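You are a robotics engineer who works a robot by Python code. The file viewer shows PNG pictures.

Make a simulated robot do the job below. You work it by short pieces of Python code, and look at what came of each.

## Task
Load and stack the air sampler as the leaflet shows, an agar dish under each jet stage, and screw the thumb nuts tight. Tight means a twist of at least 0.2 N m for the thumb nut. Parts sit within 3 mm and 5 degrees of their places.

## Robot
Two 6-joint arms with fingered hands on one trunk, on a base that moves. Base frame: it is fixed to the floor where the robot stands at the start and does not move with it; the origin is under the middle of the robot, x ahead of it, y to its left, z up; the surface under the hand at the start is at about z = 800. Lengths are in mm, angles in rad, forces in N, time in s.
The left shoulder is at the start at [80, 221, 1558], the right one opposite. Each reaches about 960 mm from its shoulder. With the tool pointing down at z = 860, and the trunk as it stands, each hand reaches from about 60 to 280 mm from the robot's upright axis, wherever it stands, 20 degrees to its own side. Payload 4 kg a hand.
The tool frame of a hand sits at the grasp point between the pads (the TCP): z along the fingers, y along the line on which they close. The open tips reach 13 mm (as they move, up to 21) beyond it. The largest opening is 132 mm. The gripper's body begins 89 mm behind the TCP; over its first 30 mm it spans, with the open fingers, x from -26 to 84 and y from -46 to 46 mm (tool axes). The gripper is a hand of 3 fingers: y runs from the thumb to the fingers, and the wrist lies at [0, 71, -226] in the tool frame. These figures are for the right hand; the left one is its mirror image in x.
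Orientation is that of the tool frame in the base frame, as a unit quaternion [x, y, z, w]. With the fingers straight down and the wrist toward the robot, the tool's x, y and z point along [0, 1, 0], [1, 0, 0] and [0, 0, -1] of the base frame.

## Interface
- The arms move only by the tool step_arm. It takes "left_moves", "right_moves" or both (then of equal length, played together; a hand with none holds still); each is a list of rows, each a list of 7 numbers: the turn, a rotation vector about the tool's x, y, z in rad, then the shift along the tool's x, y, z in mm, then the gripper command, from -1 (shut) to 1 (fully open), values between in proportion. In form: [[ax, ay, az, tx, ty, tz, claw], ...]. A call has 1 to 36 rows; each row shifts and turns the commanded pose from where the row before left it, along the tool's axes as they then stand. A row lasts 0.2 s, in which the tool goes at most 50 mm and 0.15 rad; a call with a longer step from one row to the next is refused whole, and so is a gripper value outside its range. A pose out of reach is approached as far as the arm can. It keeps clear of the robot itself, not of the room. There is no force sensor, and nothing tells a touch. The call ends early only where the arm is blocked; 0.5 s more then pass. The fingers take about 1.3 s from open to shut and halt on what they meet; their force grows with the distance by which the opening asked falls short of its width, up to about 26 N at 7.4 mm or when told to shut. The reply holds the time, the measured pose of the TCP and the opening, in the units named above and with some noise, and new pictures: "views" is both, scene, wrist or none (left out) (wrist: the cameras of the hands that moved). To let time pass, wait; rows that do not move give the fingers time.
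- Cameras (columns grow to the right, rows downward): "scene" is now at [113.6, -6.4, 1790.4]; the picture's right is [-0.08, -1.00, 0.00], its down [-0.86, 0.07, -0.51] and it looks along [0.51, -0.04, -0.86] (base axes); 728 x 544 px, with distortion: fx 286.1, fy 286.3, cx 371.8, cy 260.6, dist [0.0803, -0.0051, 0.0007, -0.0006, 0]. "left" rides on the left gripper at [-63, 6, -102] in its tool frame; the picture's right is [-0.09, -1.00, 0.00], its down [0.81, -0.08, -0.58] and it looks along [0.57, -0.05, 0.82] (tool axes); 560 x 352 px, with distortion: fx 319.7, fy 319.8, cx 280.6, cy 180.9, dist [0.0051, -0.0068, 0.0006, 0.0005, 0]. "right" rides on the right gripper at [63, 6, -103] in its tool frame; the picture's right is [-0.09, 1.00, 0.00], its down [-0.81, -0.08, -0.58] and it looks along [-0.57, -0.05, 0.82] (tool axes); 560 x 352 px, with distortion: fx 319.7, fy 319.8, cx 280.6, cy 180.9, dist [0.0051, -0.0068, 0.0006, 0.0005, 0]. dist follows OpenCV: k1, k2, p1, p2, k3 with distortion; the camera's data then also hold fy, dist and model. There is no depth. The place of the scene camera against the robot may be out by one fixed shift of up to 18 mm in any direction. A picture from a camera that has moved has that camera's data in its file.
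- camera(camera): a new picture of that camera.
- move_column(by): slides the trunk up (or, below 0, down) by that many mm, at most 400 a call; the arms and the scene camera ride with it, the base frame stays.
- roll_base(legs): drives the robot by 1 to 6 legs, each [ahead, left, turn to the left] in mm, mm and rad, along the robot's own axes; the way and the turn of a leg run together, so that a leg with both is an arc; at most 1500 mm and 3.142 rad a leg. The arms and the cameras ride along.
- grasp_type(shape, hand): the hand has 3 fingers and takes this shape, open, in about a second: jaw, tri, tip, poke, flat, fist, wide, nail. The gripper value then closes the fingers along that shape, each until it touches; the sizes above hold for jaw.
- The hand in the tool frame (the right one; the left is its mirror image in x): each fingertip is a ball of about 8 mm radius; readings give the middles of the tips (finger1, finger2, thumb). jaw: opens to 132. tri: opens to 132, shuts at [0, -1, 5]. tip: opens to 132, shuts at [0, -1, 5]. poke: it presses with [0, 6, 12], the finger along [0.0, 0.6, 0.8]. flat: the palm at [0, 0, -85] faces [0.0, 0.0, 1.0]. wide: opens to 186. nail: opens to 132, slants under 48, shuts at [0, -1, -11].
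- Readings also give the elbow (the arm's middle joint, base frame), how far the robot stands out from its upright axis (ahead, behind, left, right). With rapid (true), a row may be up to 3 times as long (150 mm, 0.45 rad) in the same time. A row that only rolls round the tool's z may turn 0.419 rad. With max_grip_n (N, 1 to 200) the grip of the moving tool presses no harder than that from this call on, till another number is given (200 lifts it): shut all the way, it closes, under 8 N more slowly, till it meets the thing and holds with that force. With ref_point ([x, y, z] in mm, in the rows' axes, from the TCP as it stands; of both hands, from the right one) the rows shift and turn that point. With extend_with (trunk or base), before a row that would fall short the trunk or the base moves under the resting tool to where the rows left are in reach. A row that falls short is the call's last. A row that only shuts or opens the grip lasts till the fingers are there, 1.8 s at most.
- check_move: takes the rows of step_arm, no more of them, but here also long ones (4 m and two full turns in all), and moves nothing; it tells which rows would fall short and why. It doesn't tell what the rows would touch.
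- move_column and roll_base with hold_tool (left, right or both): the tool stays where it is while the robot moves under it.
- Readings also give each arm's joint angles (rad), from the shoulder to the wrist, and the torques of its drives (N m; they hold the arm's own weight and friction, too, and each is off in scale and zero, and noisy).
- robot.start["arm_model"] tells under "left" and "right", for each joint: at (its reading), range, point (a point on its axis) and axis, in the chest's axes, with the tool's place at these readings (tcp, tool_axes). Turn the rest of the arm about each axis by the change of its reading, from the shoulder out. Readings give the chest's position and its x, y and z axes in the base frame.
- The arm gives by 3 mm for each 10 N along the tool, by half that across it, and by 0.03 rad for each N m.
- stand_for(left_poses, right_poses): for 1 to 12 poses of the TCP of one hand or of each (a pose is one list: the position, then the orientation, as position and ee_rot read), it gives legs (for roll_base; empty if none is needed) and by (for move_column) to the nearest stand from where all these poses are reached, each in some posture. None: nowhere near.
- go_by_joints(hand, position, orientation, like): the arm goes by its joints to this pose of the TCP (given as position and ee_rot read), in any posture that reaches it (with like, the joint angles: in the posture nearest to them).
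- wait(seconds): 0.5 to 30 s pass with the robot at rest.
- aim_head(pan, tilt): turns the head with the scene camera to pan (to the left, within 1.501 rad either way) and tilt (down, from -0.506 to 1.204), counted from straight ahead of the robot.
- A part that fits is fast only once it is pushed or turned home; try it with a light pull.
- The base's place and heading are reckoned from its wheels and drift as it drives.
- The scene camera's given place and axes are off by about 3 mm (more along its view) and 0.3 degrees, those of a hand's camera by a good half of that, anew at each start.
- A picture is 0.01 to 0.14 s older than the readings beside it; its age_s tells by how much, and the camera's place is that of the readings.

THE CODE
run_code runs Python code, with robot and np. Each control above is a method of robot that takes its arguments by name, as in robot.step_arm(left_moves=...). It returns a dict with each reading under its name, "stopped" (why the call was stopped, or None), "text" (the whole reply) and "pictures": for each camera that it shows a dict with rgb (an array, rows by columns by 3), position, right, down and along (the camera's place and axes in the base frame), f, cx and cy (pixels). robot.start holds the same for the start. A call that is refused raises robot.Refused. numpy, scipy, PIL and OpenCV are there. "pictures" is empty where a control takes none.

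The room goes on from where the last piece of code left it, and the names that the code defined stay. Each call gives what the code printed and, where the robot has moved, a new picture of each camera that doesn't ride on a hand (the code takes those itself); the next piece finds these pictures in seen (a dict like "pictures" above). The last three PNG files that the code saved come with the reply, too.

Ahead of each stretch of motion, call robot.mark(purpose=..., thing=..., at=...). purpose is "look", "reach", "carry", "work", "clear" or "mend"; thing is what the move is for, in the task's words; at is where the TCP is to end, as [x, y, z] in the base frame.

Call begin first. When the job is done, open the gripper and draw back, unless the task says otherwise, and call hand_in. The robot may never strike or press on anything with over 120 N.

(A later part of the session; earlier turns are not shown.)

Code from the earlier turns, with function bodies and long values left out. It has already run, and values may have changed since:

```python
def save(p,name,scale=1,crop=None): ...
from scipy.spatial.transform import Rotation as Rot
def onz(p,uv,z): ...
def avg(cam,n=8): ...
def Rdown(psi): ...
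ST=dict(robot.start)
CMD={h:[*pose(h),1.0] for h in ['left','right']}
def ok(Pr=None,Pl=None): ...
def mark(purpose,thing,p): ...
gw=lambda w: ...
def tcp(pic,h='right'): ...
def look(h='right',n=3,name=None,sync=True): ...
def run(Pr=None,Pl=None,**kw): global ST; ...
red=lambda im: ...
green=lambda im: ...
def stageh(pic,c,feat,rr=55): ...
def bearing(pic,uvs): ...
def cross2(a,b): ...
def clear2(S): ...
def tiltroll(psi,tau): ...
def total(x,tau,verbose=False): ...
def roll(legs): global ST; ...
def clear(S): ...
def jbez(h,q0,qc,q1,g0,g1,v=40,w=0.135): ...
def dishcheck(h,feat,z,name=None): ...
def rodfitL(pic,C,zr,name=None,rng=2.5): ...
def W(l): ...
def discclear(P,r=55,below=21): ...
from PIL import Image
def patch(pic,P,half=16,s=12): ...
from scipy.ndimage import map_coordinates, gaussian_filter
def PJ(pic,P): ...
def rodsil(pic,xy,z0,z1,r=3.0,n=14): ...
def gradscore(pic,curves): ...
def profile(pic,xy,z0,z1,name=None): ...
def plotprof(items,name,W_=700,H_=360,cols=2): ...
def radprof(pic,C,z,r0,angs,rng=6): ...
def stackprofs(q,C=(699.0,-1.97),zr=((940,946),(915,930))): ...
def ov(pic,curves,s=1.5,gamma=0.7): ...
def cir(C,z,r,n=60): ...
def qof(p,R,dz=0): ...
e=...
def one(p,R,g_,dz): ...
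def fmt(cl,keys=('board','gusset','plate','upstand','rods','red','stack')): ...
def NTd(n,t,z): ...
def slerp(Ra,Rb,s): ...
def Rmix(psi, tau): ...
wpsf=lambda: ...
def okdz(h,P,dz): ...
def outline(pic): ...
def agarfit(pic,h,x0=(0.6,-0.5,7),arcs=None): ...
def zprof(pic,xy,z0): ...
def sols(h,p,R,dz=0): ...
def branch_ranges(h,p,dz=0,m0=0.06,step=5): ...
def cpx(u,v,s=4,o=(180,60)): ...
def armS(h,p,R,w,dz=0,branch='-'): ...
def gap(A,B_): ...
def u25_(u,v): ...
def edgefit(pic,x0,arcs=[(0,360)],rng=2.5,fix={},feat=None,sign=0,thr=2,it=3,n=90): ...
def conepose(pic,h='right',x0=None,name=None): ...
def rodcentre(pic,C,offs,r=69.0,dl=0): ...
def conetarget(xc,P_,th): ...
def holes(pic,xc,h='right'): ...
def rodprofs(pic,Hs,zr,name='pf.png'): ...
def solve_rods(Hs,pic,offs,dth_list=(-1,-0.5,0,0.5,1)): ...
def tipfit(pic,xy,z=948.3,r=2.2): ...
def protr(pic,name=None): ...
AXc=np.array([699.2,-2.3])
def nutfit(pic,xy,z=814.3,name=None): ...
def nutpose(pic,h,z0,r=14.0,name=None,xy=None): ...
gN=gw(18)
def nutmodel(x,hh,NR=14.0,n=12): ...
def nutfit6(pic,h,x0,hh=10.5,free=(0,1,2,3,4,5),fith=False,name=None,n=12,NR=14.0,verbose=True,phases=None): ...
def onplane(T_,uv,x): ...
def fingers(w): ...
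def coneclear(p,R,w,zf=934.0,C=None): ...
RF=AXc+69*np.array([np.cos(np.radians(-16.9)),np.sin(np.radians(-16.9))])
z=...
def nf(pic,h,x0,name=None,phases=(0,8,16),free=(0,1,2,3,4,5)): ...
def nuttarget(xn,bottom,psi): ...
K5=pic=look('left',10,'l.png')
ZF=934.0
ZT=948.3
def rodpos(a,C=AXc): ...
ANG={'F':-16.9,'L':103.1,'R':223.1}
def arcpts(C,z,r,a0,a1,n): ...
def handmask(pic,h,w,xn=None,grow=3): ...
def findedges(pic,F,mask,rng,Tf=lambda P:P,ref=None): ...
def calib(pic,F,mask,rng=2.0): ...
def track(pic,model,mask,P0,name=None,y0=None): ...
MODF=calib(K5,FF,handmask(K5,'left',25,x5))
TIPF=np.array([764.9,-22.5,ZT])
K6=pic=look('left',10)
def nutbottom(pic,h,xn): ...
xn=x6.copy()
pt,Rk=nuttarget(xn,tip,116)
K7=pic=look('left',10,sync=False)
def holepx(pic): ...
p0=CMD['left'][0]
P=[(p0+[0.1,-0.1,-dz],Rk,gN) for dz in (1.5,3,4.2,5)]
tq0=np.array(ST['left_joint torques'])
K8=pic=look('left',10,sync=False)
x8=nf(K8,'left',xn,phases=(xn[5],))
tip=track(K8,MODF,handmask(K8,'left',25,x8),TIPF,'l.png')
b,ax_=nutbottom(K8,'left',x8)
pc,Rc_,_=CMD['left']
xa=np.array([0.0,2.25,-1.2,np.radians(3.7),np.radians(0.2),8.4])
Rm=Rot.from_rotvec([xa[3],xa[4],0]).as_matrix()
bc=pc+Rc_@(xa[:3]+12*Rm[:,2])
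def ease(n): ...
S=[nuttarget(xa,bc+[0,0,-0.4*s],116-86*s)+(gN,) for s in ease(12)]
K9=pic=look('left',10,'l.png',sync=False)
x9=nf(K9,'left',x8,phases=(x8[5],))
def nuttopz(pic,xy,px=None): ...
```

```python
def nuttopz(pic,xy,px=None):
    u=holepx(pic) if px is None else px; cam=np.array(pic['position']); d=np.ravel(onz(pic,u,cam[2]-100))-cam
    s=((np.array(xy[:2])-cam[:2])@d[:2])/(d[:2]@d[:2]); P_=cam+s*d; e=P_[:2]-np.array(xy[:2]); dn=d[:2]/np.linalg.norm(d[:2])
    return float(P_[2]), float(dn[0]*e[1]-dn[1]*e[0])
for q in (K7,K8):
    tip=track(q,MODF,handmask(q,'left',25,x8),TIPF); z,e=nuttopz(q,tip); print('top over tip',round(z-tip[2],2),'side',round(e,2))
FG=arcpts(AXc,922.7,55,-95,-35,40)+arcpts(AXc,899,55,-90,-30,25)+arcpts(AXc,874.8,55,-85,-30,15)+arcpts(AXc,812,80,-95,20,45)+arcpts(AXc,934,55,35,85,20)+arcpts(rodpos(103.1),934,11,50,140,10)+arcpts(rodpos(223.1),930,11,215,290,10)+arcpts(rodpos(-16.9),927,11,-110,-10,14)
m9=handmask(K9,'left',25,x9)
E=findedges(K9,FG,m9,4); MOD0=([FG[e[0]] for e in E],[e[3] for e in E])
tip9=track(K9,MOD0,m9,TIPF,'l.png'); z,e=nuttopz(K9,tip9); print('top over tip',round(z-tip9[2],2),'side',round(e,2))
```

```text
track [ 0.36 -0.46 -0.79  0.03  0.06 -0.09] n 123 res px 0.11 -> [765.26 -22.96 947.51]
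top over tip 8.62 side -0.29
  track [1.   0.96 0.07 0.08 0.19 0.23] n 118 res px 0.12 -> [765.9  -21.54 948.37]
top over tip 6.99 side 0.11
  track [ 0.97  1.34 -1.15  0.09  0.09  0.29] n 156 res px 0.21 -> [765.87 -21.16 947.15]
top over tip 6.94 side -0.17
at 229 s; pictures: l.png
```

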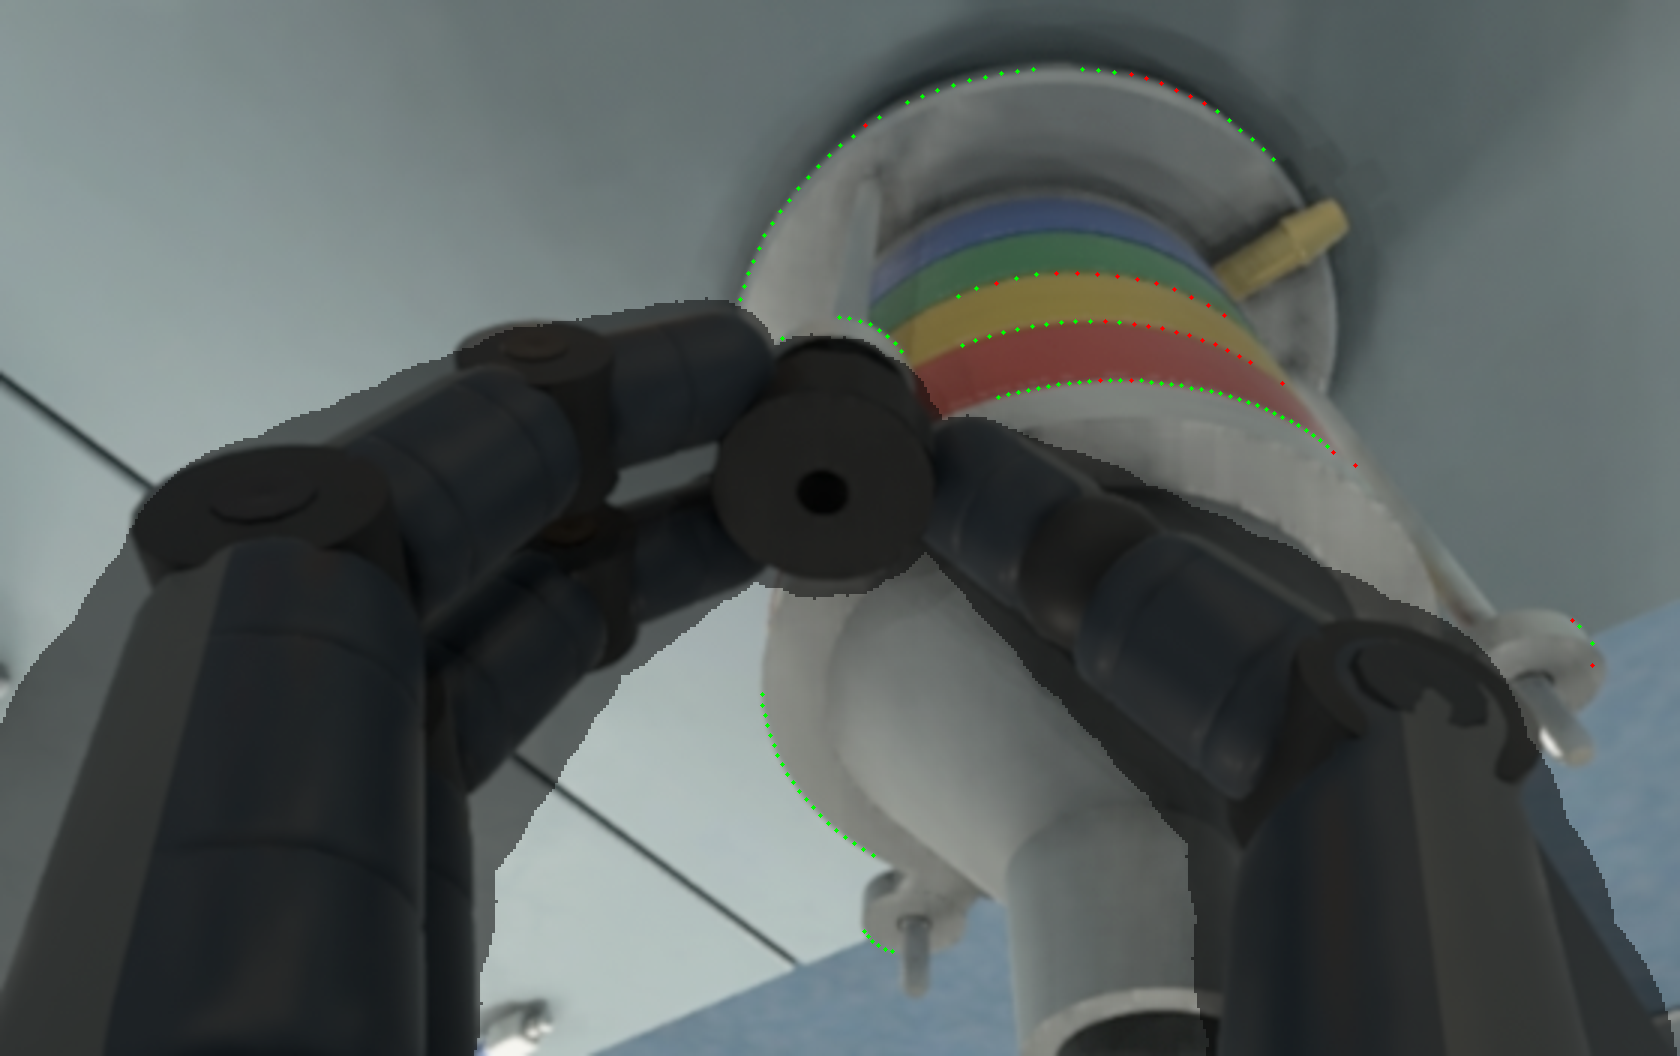

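```python
MODG=calib(K9,[(f[0]+(tip9-TIPF),f[1],f[2]) for f in FG],m9); TIPG=tip9.copy()
REF=np.array([0,2.0,0])
def rollrows(deg,n,g_):
    w=np.ones(n); w[0]=w[-1]=0.6; w/=w.sum()
    return [[0,0,float(np.radians(deg)*x),0,0,0,float(g_)] for x in w]
def raw(h,rows,ref=None,**kw):
    "rows about a reference point; keeps CMD in step"
    ref=np.zeros(3) if ref is None else np.array(ref,float)
    a={h+'_moves':[[float(v) for v in r] for r in rows]}
    if ref.any(): a['ref_point']=[float(v) for v in ref]
    r=robot.step_arm(views='none',**a,**kw)
    for k_,v_ in r.items():
        if k_!='pictures': ST[k_]=v_
    p,R,g_=CMD[h]; c=p+R@ref
    for row in rows:
        c=c+R@np.array(row[3:6]); R=R@Rot.from_rotvec(row[:3]).as_matrix(); g_=row[6]
    CMD[h]=[c-R@ref,R,g_]
    print(h,'t',r['time'],'stopped',r['stopped'],'pos',r[h+'_position'],'w',r[h+'_width'],r[h+'_fingertips'],'tq',r[h+'_joint torques'])
    if 'short' in r['text']: print([l for l in r['text'].split('\n') if 'short' in l])
    return r
def torow(h,p1,R1,g_,ref):
    p,R,_=CMD[h]; return list(Rot.from_matrix(R.T@R1).as_rotvec())+list(R.T@((p1+R1@ref)-(p+R@ref)))+[g_]
def psiof(R): return np.degrees(np.arctan2(R[1,1],R[0,1]))
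gOp=gw(35)
NUTF=np.array([765.2,-22.2,0]); R30=Rdown(30)
r0=torow('left',NUTF+[0,0,952.8]-R30@REF,R30,gOp,REF); print(np.round(r0,3))
rows=[[0,0,0,0,0,0,gOp],r0]+rollrows(-88,5,gOp)
raw('left',rows,REF)
K10=pic=look('left',10,sync=False)
tip=track(K10,MODF,handmask(K10,'left',35,x8),TIPF,'l.png'); z,e=nuttopz(K10,tip); print('top over tip',round(z-tip[2],2),'side',round(e,2))
p,R=tcp(K10,'left'); print('nut top in tool',R.T@(np.r_[tip[:2],z]-p))
x10=nf(K10,'left',np.r_[R.T@(np.r_[tip[:2],z]-p),0,0,0],name='a.png')
```

```text
[ 0.07  0.   -0.   -0.35  0.65 -3.13 -0.47]
left t 231.4 stopped None pos [767.9, -24.3, 952.7] w 34.6 [[-12.5, 24.4, 4.8], [11.2, 24.6, 4.8], [0.1, -25.9, 3.4]] tq [1.2, 5.27, 1.83, 9.59, -0.25, 0.7, 0.42]
  left tcp [767.33 -26.13 953.71] off aim [ 1.19 -2.17  0.91] deg [ 0.07  0.27 -0.13]
  track [ 0.7  -1.02 -0.09  0.05  0.05  0.16] n 122 res px 0.12 -> [765.6  -23.52 948.21]
top over tip 6.64 side -0.16
nut top in tool [ 0.31  3.12 -1.13]
  nut top in tool [1.65 3.05 0.97] tilt deg [-0.3 -0.4] phase 21.2 h 11.6 res 0.173 n 65
at 231 s; pictures: scene, l.png, a.png
```

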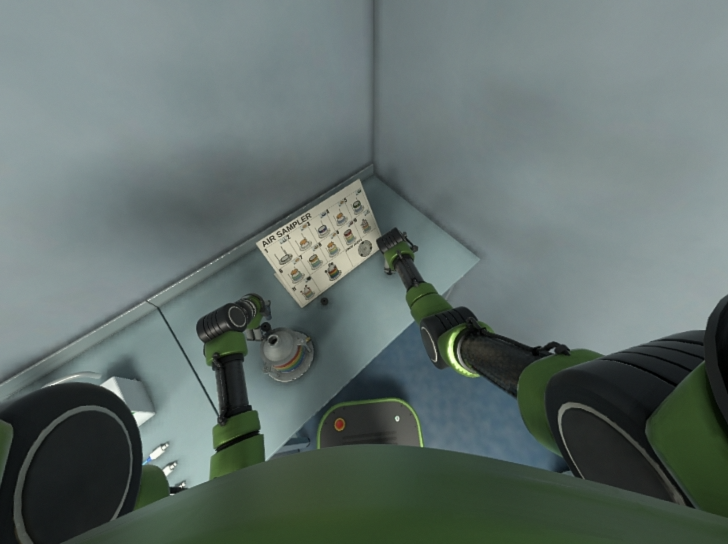

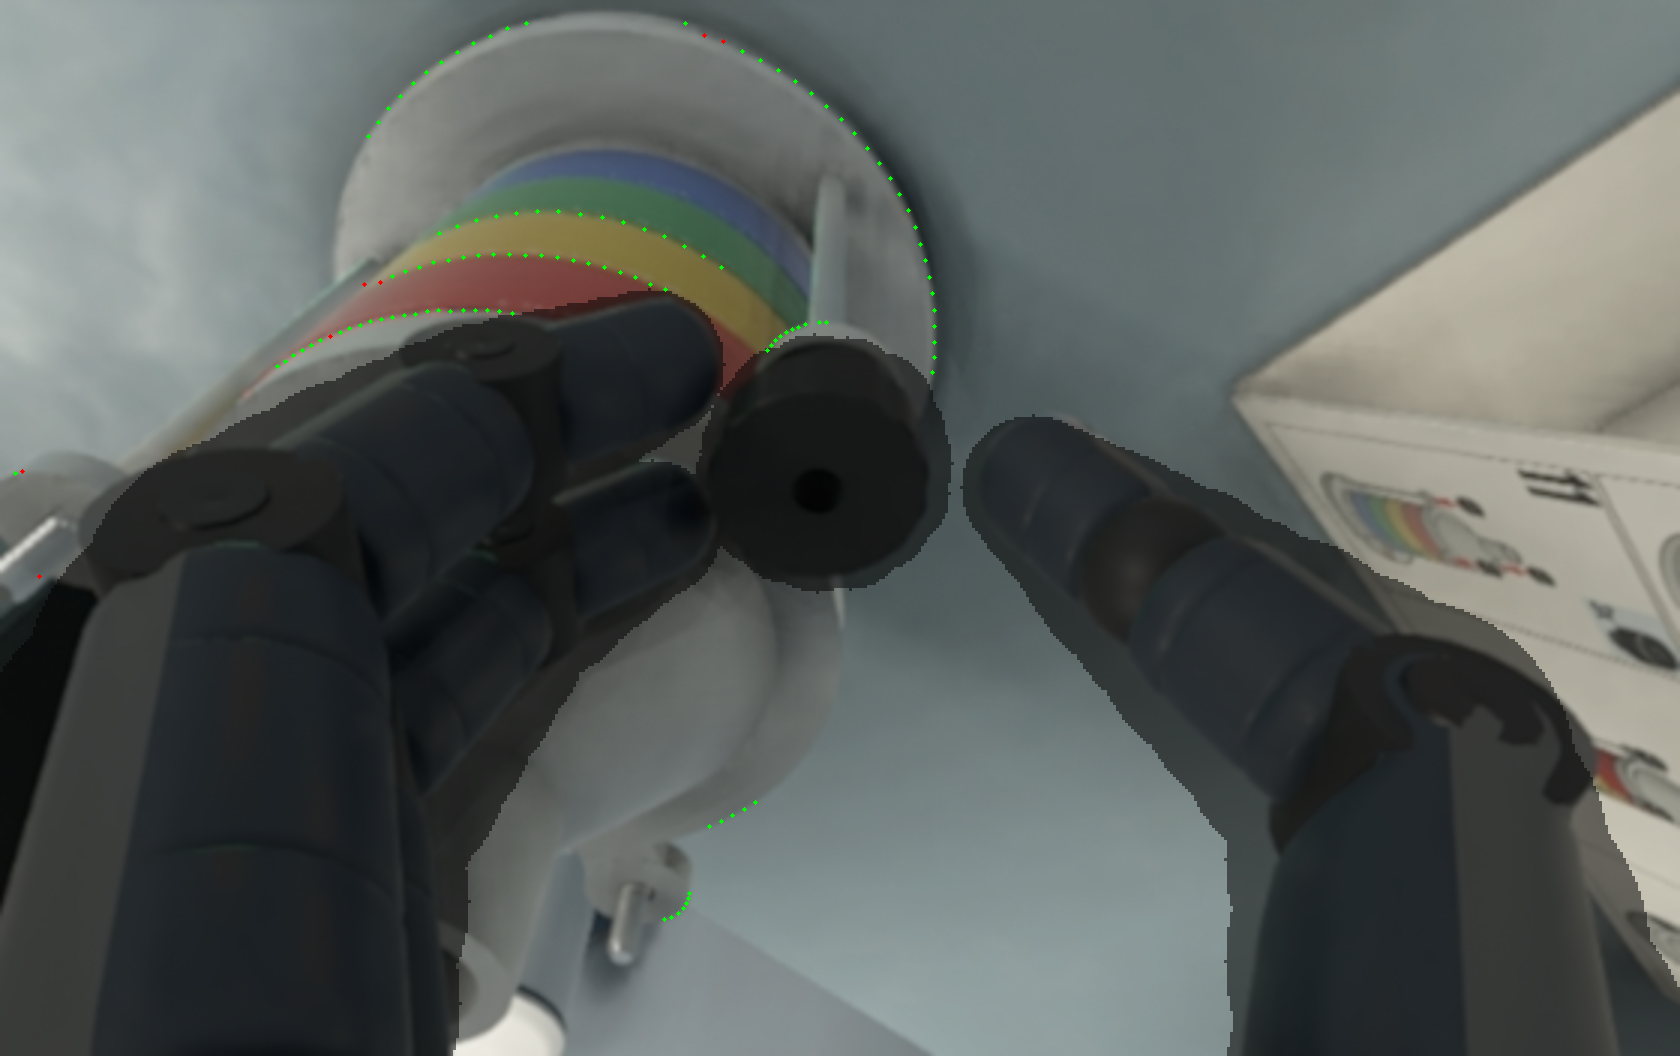

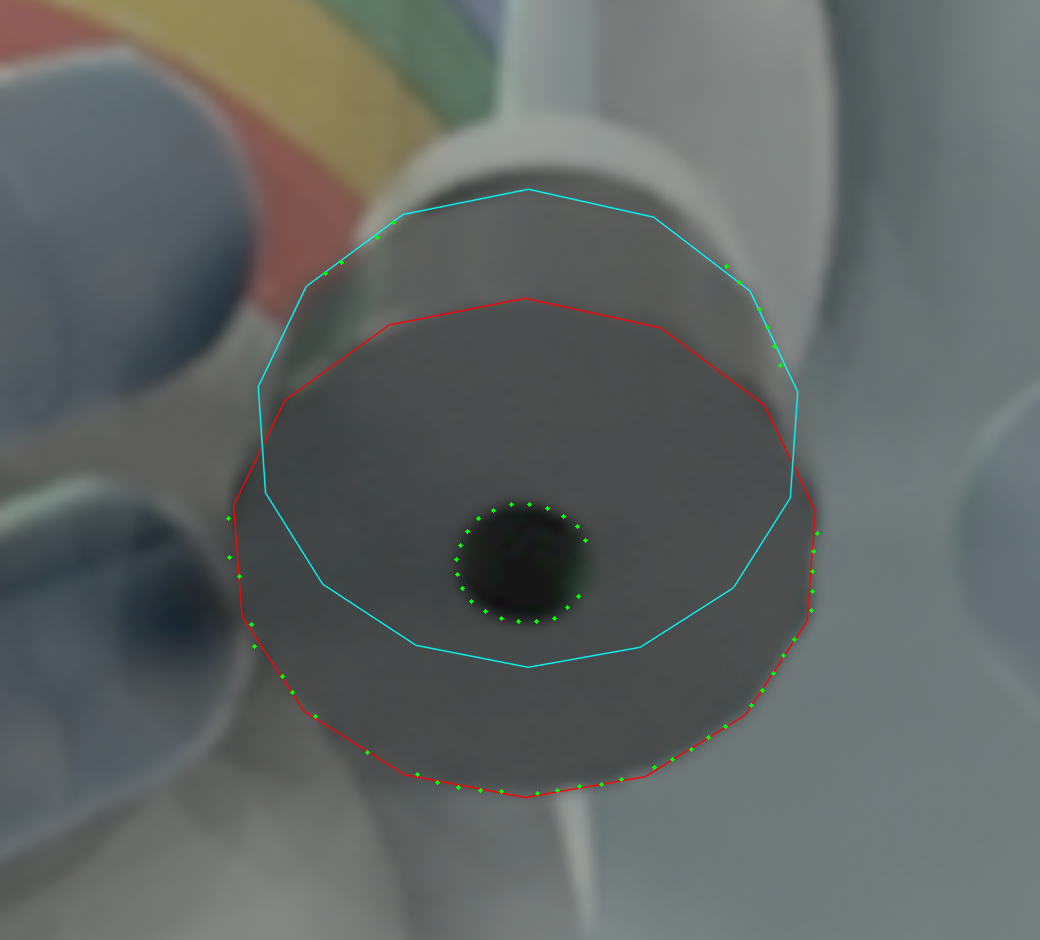

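```python
gRun=gw(20)
def cycle(deg,dz_turn=0.25,shift=(0,0,0),gc_=None,go_=None):
    gc_=gRun if gc_ is None else gc_; go_=gOp if go_ is None else go_
    a=np.radians(deg); m=(a-0.28)/4 if a>1.2 else (a-0.28)/3; k=4 if a>1.2 else 3
    turn=[[0,0,0.14,0,0,dz_turn/2,gc_]]+[[0,0,m,0,0,0,gc_]]*k+[[0,0,0.14,0,0,dz_turn/2,gc_]]
    k2=int(np.ceil((a-0.28)/0.41)); m2=(a-0.28)/k2
    back=[[0,0,-0.14,0,0,0,go_]]+[[0,0,-m2,0,0,0,go_]]*k2+[[0,0,-0.14,*shift,go_]]
    return [[0,0,0,0,0,0,gc_]]+turn+[[0,0,0,0,0,0,go_]]+back
HIST=[]
def state(h,MOD,TIP,w=35,name=None,xn=None):
    pic=look(h,6,sync=False); xn=np.array([0.3,2.5,-1.5,0,0,0]) if xn is None else xn
    tip=track(pic,MOD,handmask(pic,h,w,xn),TIP,name); z,e=nuttopz(pic,tip); p,R=tcp(pic,h); nt=R.T@(np.r_[tip[:2],z]-p)
    print('  top over tip',round(z-tip[2],2),'side',round(e,2),'nut top in tool',np.round(nt,2))
    return pic,z-tip[2],nt,tip
rows=cycle(90,shift=(0,0.5,0.3))+cycle(90)
raw('left',rows,REF)
K11,hh,nt,tip=state('left',MODF,TIPF,name='l.png'); HIST.append((86+180,hh))
x11=nutfit6(K11,'left',np.r_[nt,0,0,0],hh=11.4,n=14,NR=13.72,free=(0,1,5),phases=(0,8,16),name='a.png')[0]
```

```text
left t 241.4 stopped None pos [766.6, -22.8, 951.4] w 34.4 [[-12.5, 24.4, 4.8], [11.9, 26.1, 5.2], [0.1, -25.9, 3.4]] tq [0.56, 4.52, 1.21, 8.44, -0.32, 0.56, 0.32]
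  left tcp [766.52 -23.83 953.04] off aim [ 0.55 -0.33  1.04] deg [ 0.07 -0.13 -0.35]
  track [-0.06 -0.1   0.47  0.19 -0.21 -0.  ] n 111 res px 0.17 -> [764.84 -22.6  948.77]
  top over tip 5.46 side 0.02 nut top in tool [ 0.92  1.86 -1.19]
  nut top in tool [ 0.78  1.8  -1.19] tilt deg [0. 0.] phase 15.8 h 11.4 res 0.197 n 66
at 241 s; pictures: scene, l.png, a.png
```

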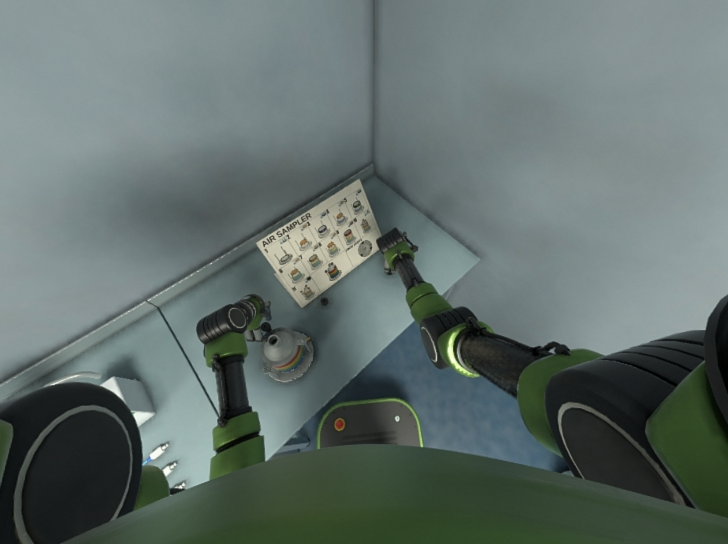

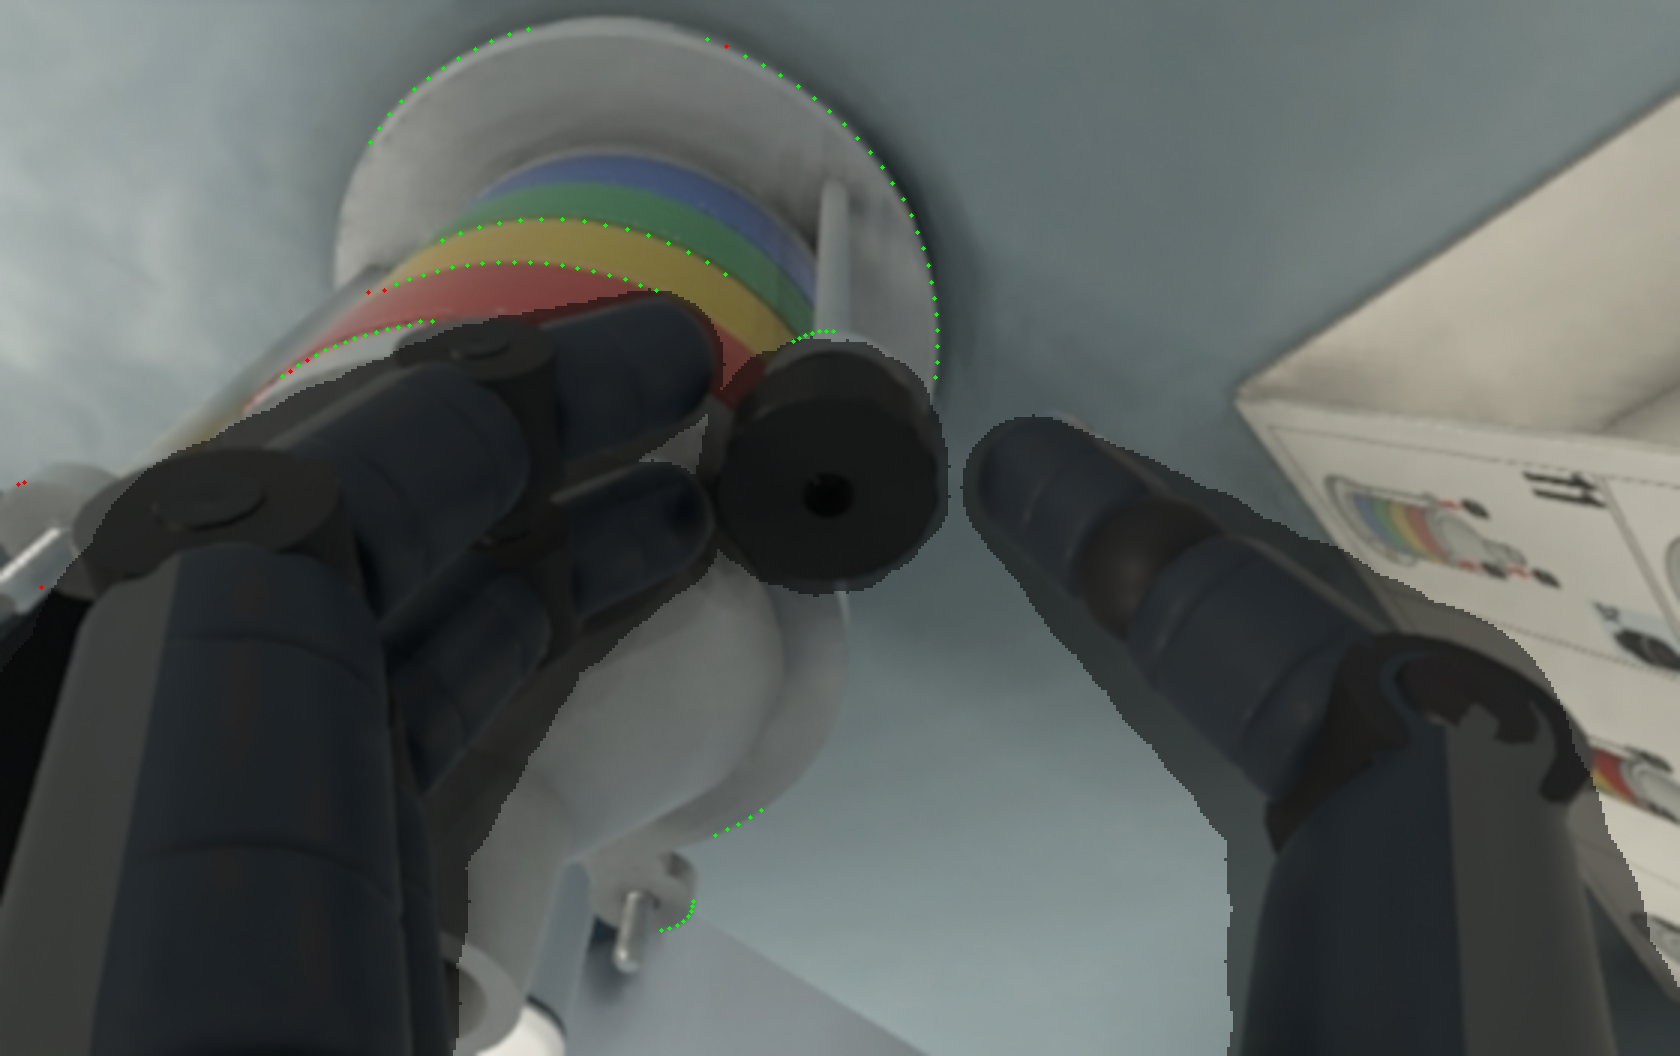

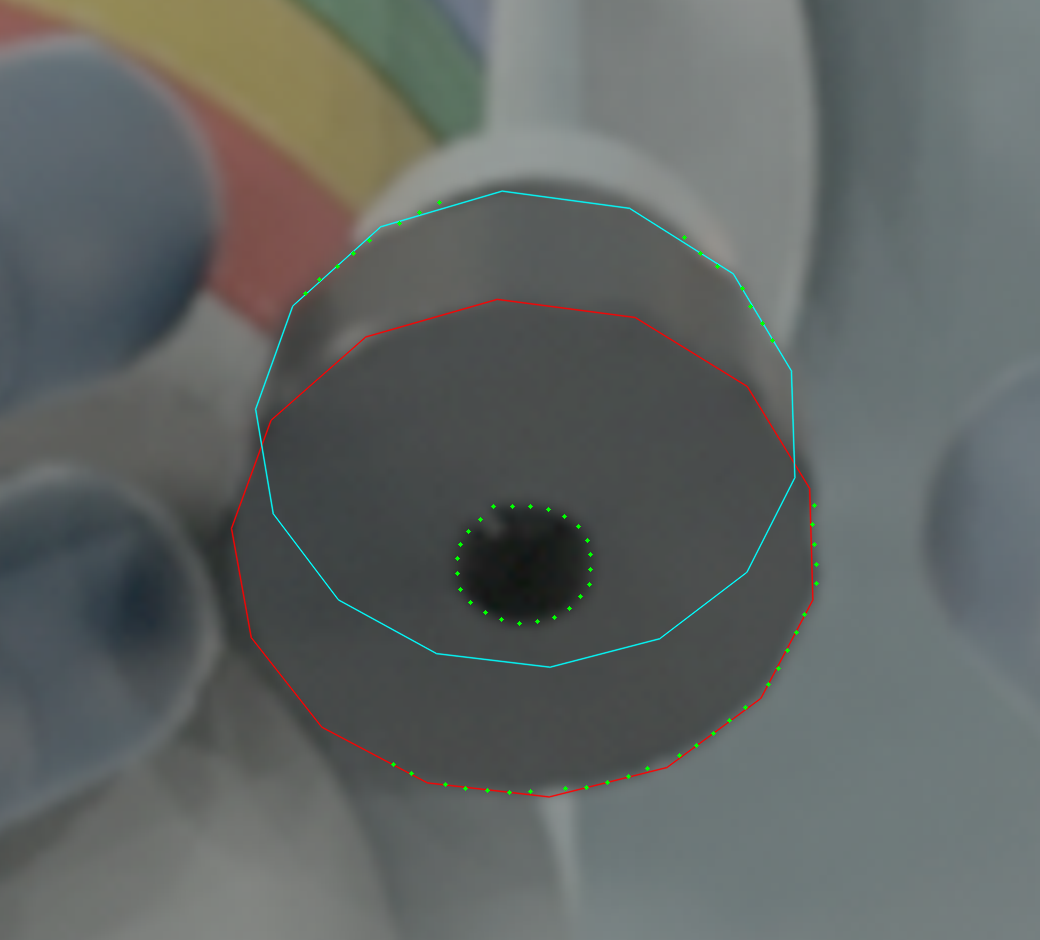

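```python
def maxstart(rod,zt,psis,w=35,need=0.8):
    for psi in psis:
        R=Rdown(psi)
        if coneclear(np.r_[rod[:2],zt]-R@REF,R,w)>=need: return psi
    return psis[-1]
def cyc2(turn_deg,back_deg,dz_turn,shift,gc_,go_):
    def seg(a,sg,g_,mx,first,last):
        k=max(1,int(np.ceil((a-0.28)/mx))); m=(a-0.28)/k
        return [[0,0,sg*0.14,*first,g_]]+[[0,0,sg*m,0,0,0,g_]]*k+[[0,0,sg*0.14,*last,g_]]
    rows=[[0,0,0,0,0,0,gc_]]+seg(np.radians(turn_deg),1,gc_,0.34,(0,0,dz_turn/2),(0,0,dz_turn/2))
    if back_deg: rows+=[[0,0,0,0,0,0,go_]]+seg(np.radians(back_deg),-1,go_,0.41,(0,0,0),tuple(shift))
    return rows
PITCH=2.0
for it in range(4):
    if hh<2.2: break
    psi0=psiof(CMD['left'][1]); rows=[]; h_=hh; zt=ZT+hh+nt[2]     # TCP height now
    corr=np.clip(np.array([nt[0]-0.3,nt[1]-2.0])*0.6,-1,1)
    for k in range(2):
        turn=psi0-28; drop=PITCH*turn/360; h_-=drop
        zt_next=max(ZT+h_-1.6,ZF+13.7); psi1=maxstart(RF,zt_next-0.5,list(range(118,70,-3)))
        sh=[corr[0] if k==0 else 0,corr[1] if k==0 else 0,(zt-drop)-zt_next]
        rows+=cyc2(turn,psi1-28,drop,sh,gRun,gOp); zt=zt_next; psi0=psi1
    print('plan: next start',psi0,'tcp h',round(zt-ZF,1),len(rows))
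    raw('left',rows,REF)
    K12,hh,nt,tip=state('left',MODF,TIPF,name='l.png'); HIST.append(hh)
    if np.hypot(*(tip-TIPF)[:2])>2.5: print('sampler moved?'); break
```

```text
plan: next start 118 tcp h 17.2 28
left t 251.8 stopped None pos [766.5, -23.2, 952.0] w 35.5 [[-12.0, 26.5, 4.8], [11.8, 25.2, 5.3], [0.1, -25.9, 3.4]] tq [1.21, 4.82, 1.2, 9.18, -0.23, 0.46, 0.26]
  left tcp [766.35 -23.76 951.22] off aim [ 0.71 -0.06  0.63] deg [ 0.21  0.27 -0.25]
  track [-0.1   0.5  -0.45  0.17 -0.19  0.08] n 116 res px 0.14 -> [764.8  -22.   947.85]
  top over tip 4.97 side -0.11 nut top in tool [ 0.56  2.29 -1.59]
plan: next start 115 tcp h 16.7 28
left t 261.0 stopped None pos [766.9, -22.9, 950.7] w 36.0 [[-11.5, 25.4, 5.3], [11.8, 25.2, 5.3], [-0.1, -26.8, 4.4]] tq [0.37, 4.03, 1.93, 9.2, -0.31, 0.48, 0.42]
  left tcp [766.08 -24.11 950.64] off aim [ 0.73 -0.48  1.06] deg [-0.17  0.15 -0.15]
  track [ 0.11  0.1  -0.07  0.28 -0.4   0.44] n 106 res px 0.19 -> [765.01 -22.4  948.23]
  top over tip 4.45 side 0.21 nut top in tool [ 0.26  2.   -2.04]
plan: next start 115 tcp h 16.2 28
left t 269.7 stopped None pos [769.0, -21.9, 949.4] w 33.6 [[-11.7, 26.6, 4.9], [12.1, 26.5, 5.6], [0.3, -25.9, 3.6]] tq [-1.57, 3.77, 2.29, 8.68, 0.81, -0.02, 1.16]
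  left tcp [769.39 -23.05 949.2 ] off aim [4.01 0.59 0.15] deg [ 0.21 -0.08 -0.35]
  track [-0.12 -9.18  3.15  3.39  0.41 -5.02] n 27 res px 0.47 -> [764.78 -31.68 951.45]
  top over tip -6.05 side -7.85 nut top in tool [ 7.8  -5.93  3.77]
sampler moved?
at 270 s; pictures: scene, l.png
```

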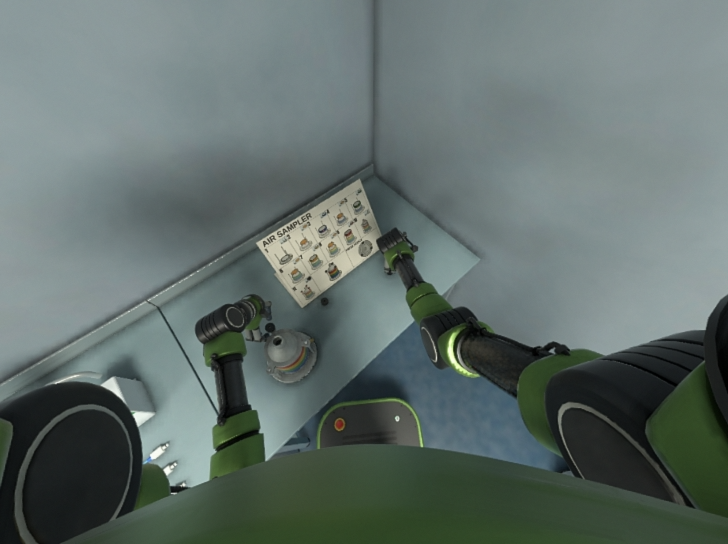

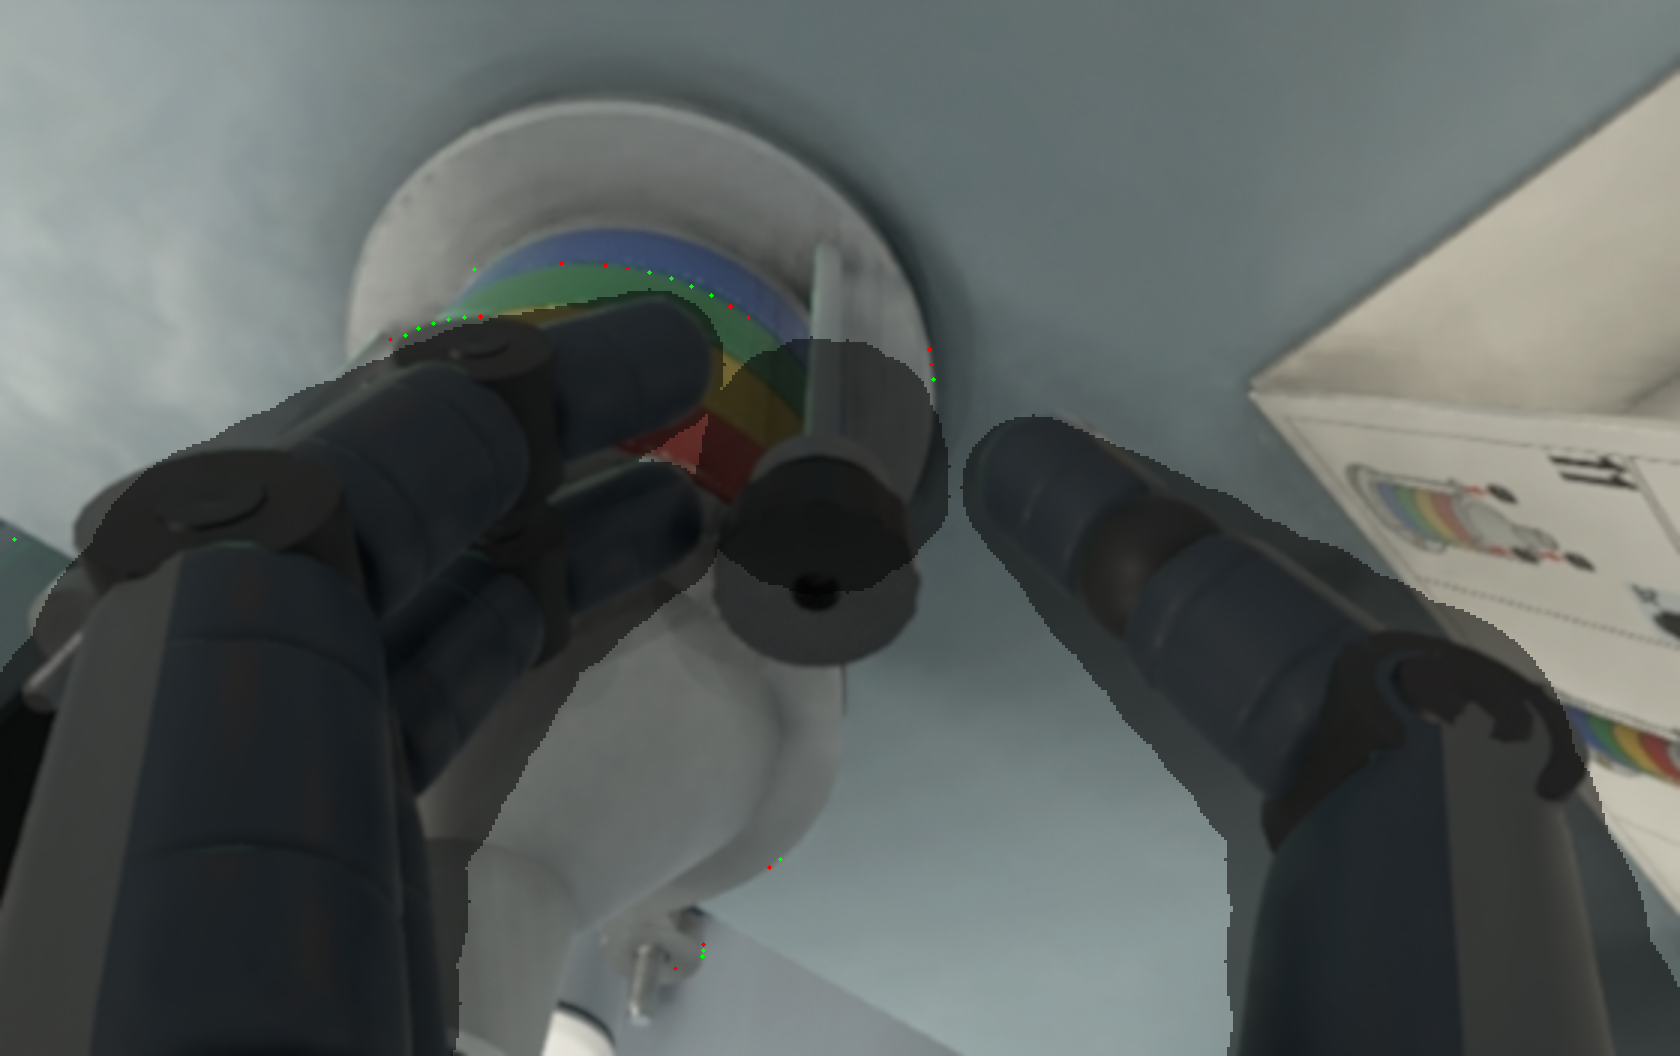

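```python
pl=robot.camera(camera='left'); ps=robot.camera(camera='scene'); pr=robot.camera(camera='right')
print(pl['text'][:1500])
save(pl['pictures']['left'],'a_left.png',2)
save(ps['pictures']['scene'],'a_scene.png',2)
```

```text
taken
at 270 s; pictures: a_left.png, a_scene.png
```

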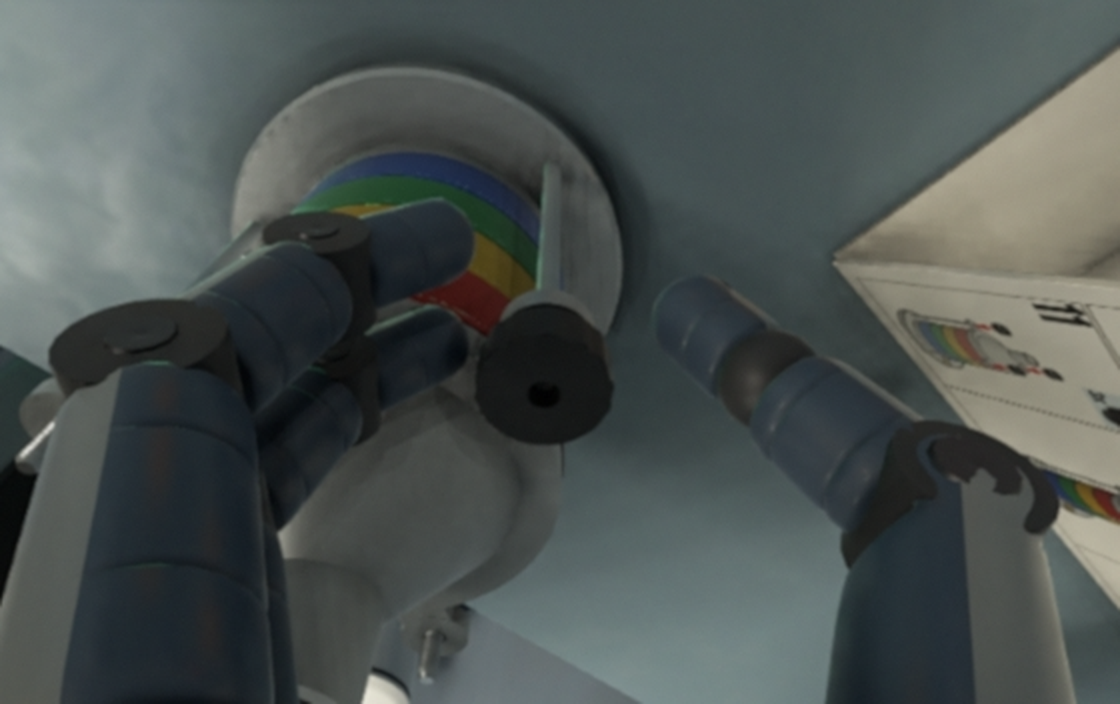

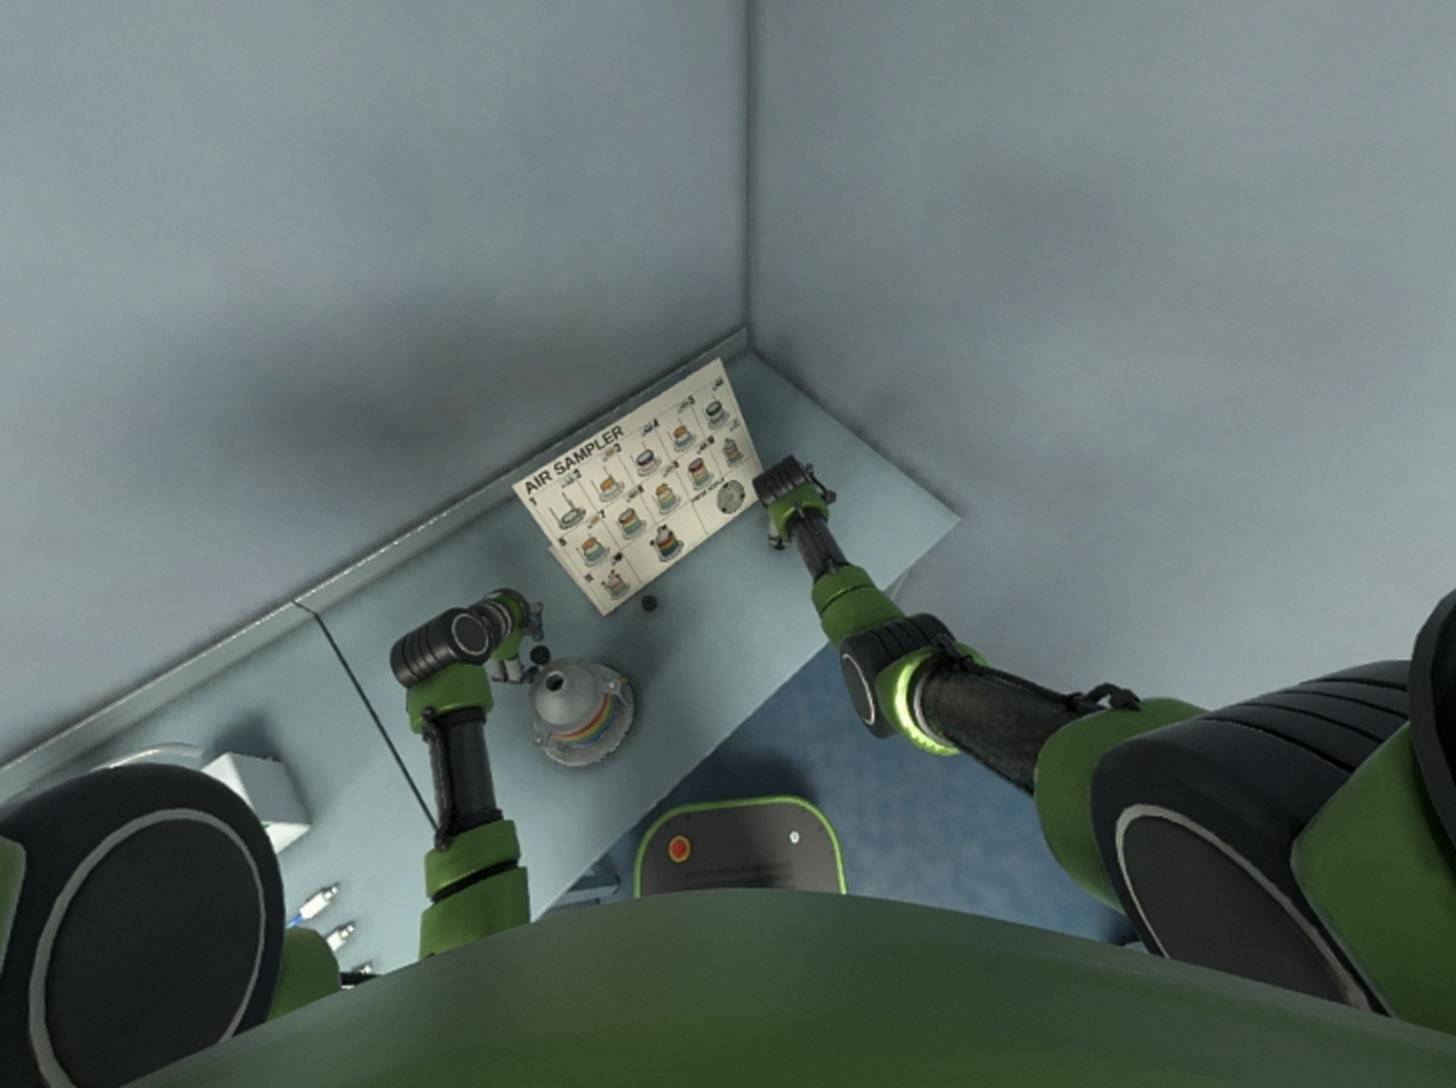

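```python
K13=avg('left',8); p,R=tcp(K13,'left'); print('tcp',p,'psi',psiof(R),'tilt',np.degrees(Rot.from_matrix(R@CMD['left'][1].T).as_rotvec()),CMD['left'][0])
for nm,u,z in [('nut',(272,197.5),952.5),('R',(213.5,339),948.3),('L',(11,233),948.3)]:
    print(nm,onz(K13,np.array([u]),z))
print([rodpos(a) for a in ANG] if not isinstance(ANG,dict) else {k:rodpos(a) for k,a in ANG.items()})
print(ST['text'][:2500])
im=ov(K13,[(cir(AXc,z,r),(255,0,0)) for z,r in [(810,80),(826.8,55),(934,55)]],2.5,0.6); Image.fromarray(im).save('a.png')
```

```text
tcp [769.39 -23.05 949.2 ] psi 114.65080885136325 tilt [ 0.21 -0.08 -0.35] [765.38 -23.63 949.06]
nut [[755.1  -27.33 952.5 ]]
R [[640.07 -50.81 948.3 ]]
L [[676.16  62.53 948.3 ]]
{'F': array([765.22, -22.36]), 'L': array([683.56,  64.9 ]), 'R': array([648.82, -49.45])}
time: 269.7
left_position: [769.0, -21.9, 949.4]
left_ee_rot: [-0.214, 0.977, 0.001, 0.001]
left_width: 33.6
left_shape: jaw
left_fingertips: [[-11.7, 26.6, 4.9], [12.1, 26.5, 5.6], [0.3, -25.9, 3.6]]
left_joint angles: [0.305, -0.311, 0.0, 1.911, 0.4, -1.014, 2.489]
left_joint torques: [-1.57, 3.77, 2.29, 8.68, 0.81, -0.02, 1.16]
left_elbow: [454.7, 237.3, 1204.8]
right_position: [582.4, -454.8, 886.0]
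right_ee_rot: [-0.215, 0.977, 0.002, -0.004]
right_width: 40.0
right_shape: jaw
right_fingertips: [[11.5, 27.8, 6.3], [-12.2, 27.7, 5.0], [0.1, -29.4, 4.5]]
right_joint angles: [-0.223, 0.363, 0.0, 0.955, -0.443, -0.73, -2.445]
right_joint torques: [-0.86, 16.76, 1.66, 9.22, -0.26, 0.62, 0.17]
right_elbow: [302.9, -189.1, 1235.9]
left joints allow a turn about the tool's z of: [1.571, -0.349]
trunk travel left (down, up): [-825.0, 15.0]
robot x, y, heading: [294.7, 115.3, -0.906]
stands out: [697.0, 290.0, 376.0, 305.0]
chest position: [298.2, 116.2, 1572.5]
chest axes: [[0.6185, -0.7858, -0.0019], [0.7858, 0.6185, -0.0011], [0.002, -0.0008, 1.0]]
head pan, tilt: [-0.084, 1.028]
at 270 s; pictures: a.png
```

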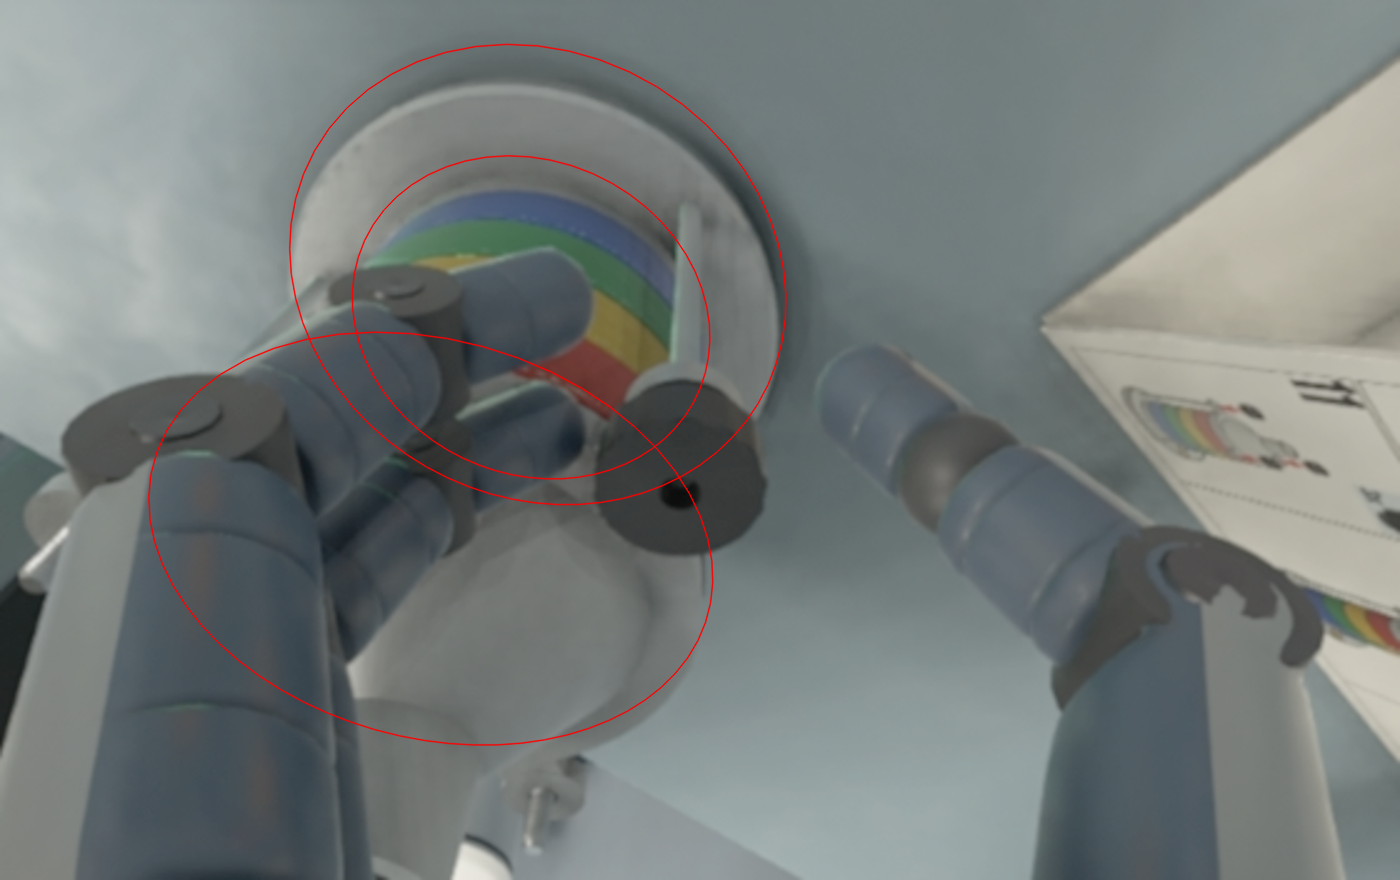

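```python
q=np.array(ST['left_joint angles'])
am=robot.start['arm_model']['left']; print(am)
tip=track(K13,MODF,handmask(K13,'left',35,np.array([14.8,2.1,-3,0,0,0])),TIPF,'a.png',y0=[-9.5,-4,0])
```

```text
{'at': [0.03822, 0.82537, 0.0, 0.50335, -0.0274, -2.02545, -0.04136], 'range': [[-1.8675, 1.8675], [-1.15192, 2.16421], [0.0, 0.0], [0.03491, 2.56563], [-2.86234, 2.86234], [-2.00713, 2.00713], [-3.00197, 3.00197]], 'point': [[73.8, 220.7, 104.0], [74.2, 220.7, 0.4], [157.1, 223.9, -75.6], [376.1, 232.3, -224.9], [473.4, 236.0, -287.6], [699.2, 244.6, -342.5], [654.5, 244.6, -396.4]], 'axis': [[-0.0037, -0.0001, 1.0], [0.0383, -0.9993, 0.0001], [0.0, 0.0, 0.0], [0.0383, -0.9993, 0.0001], [-0.971, -0.0372, 0.2361], [0.0318, -0.9991, -0.0265], [0.6392, 0.0, 0.769]], 'slides': [False, False, False, False, False, False, False], 'tcp': [629.6, 244.7, -568.5], 'tool_axes': [[0.0, 1.0, 0.0], [1.0, 0.0, 0.0047], [0.0047, 0.0, -1.0]]}
  track [-10.65  -4.48  -0.28   0.11  -0.26  -1.57] n 62 res px 0.13 -> [754.25 -26.98 948.02]
at 270 s; pictures: a.png
```

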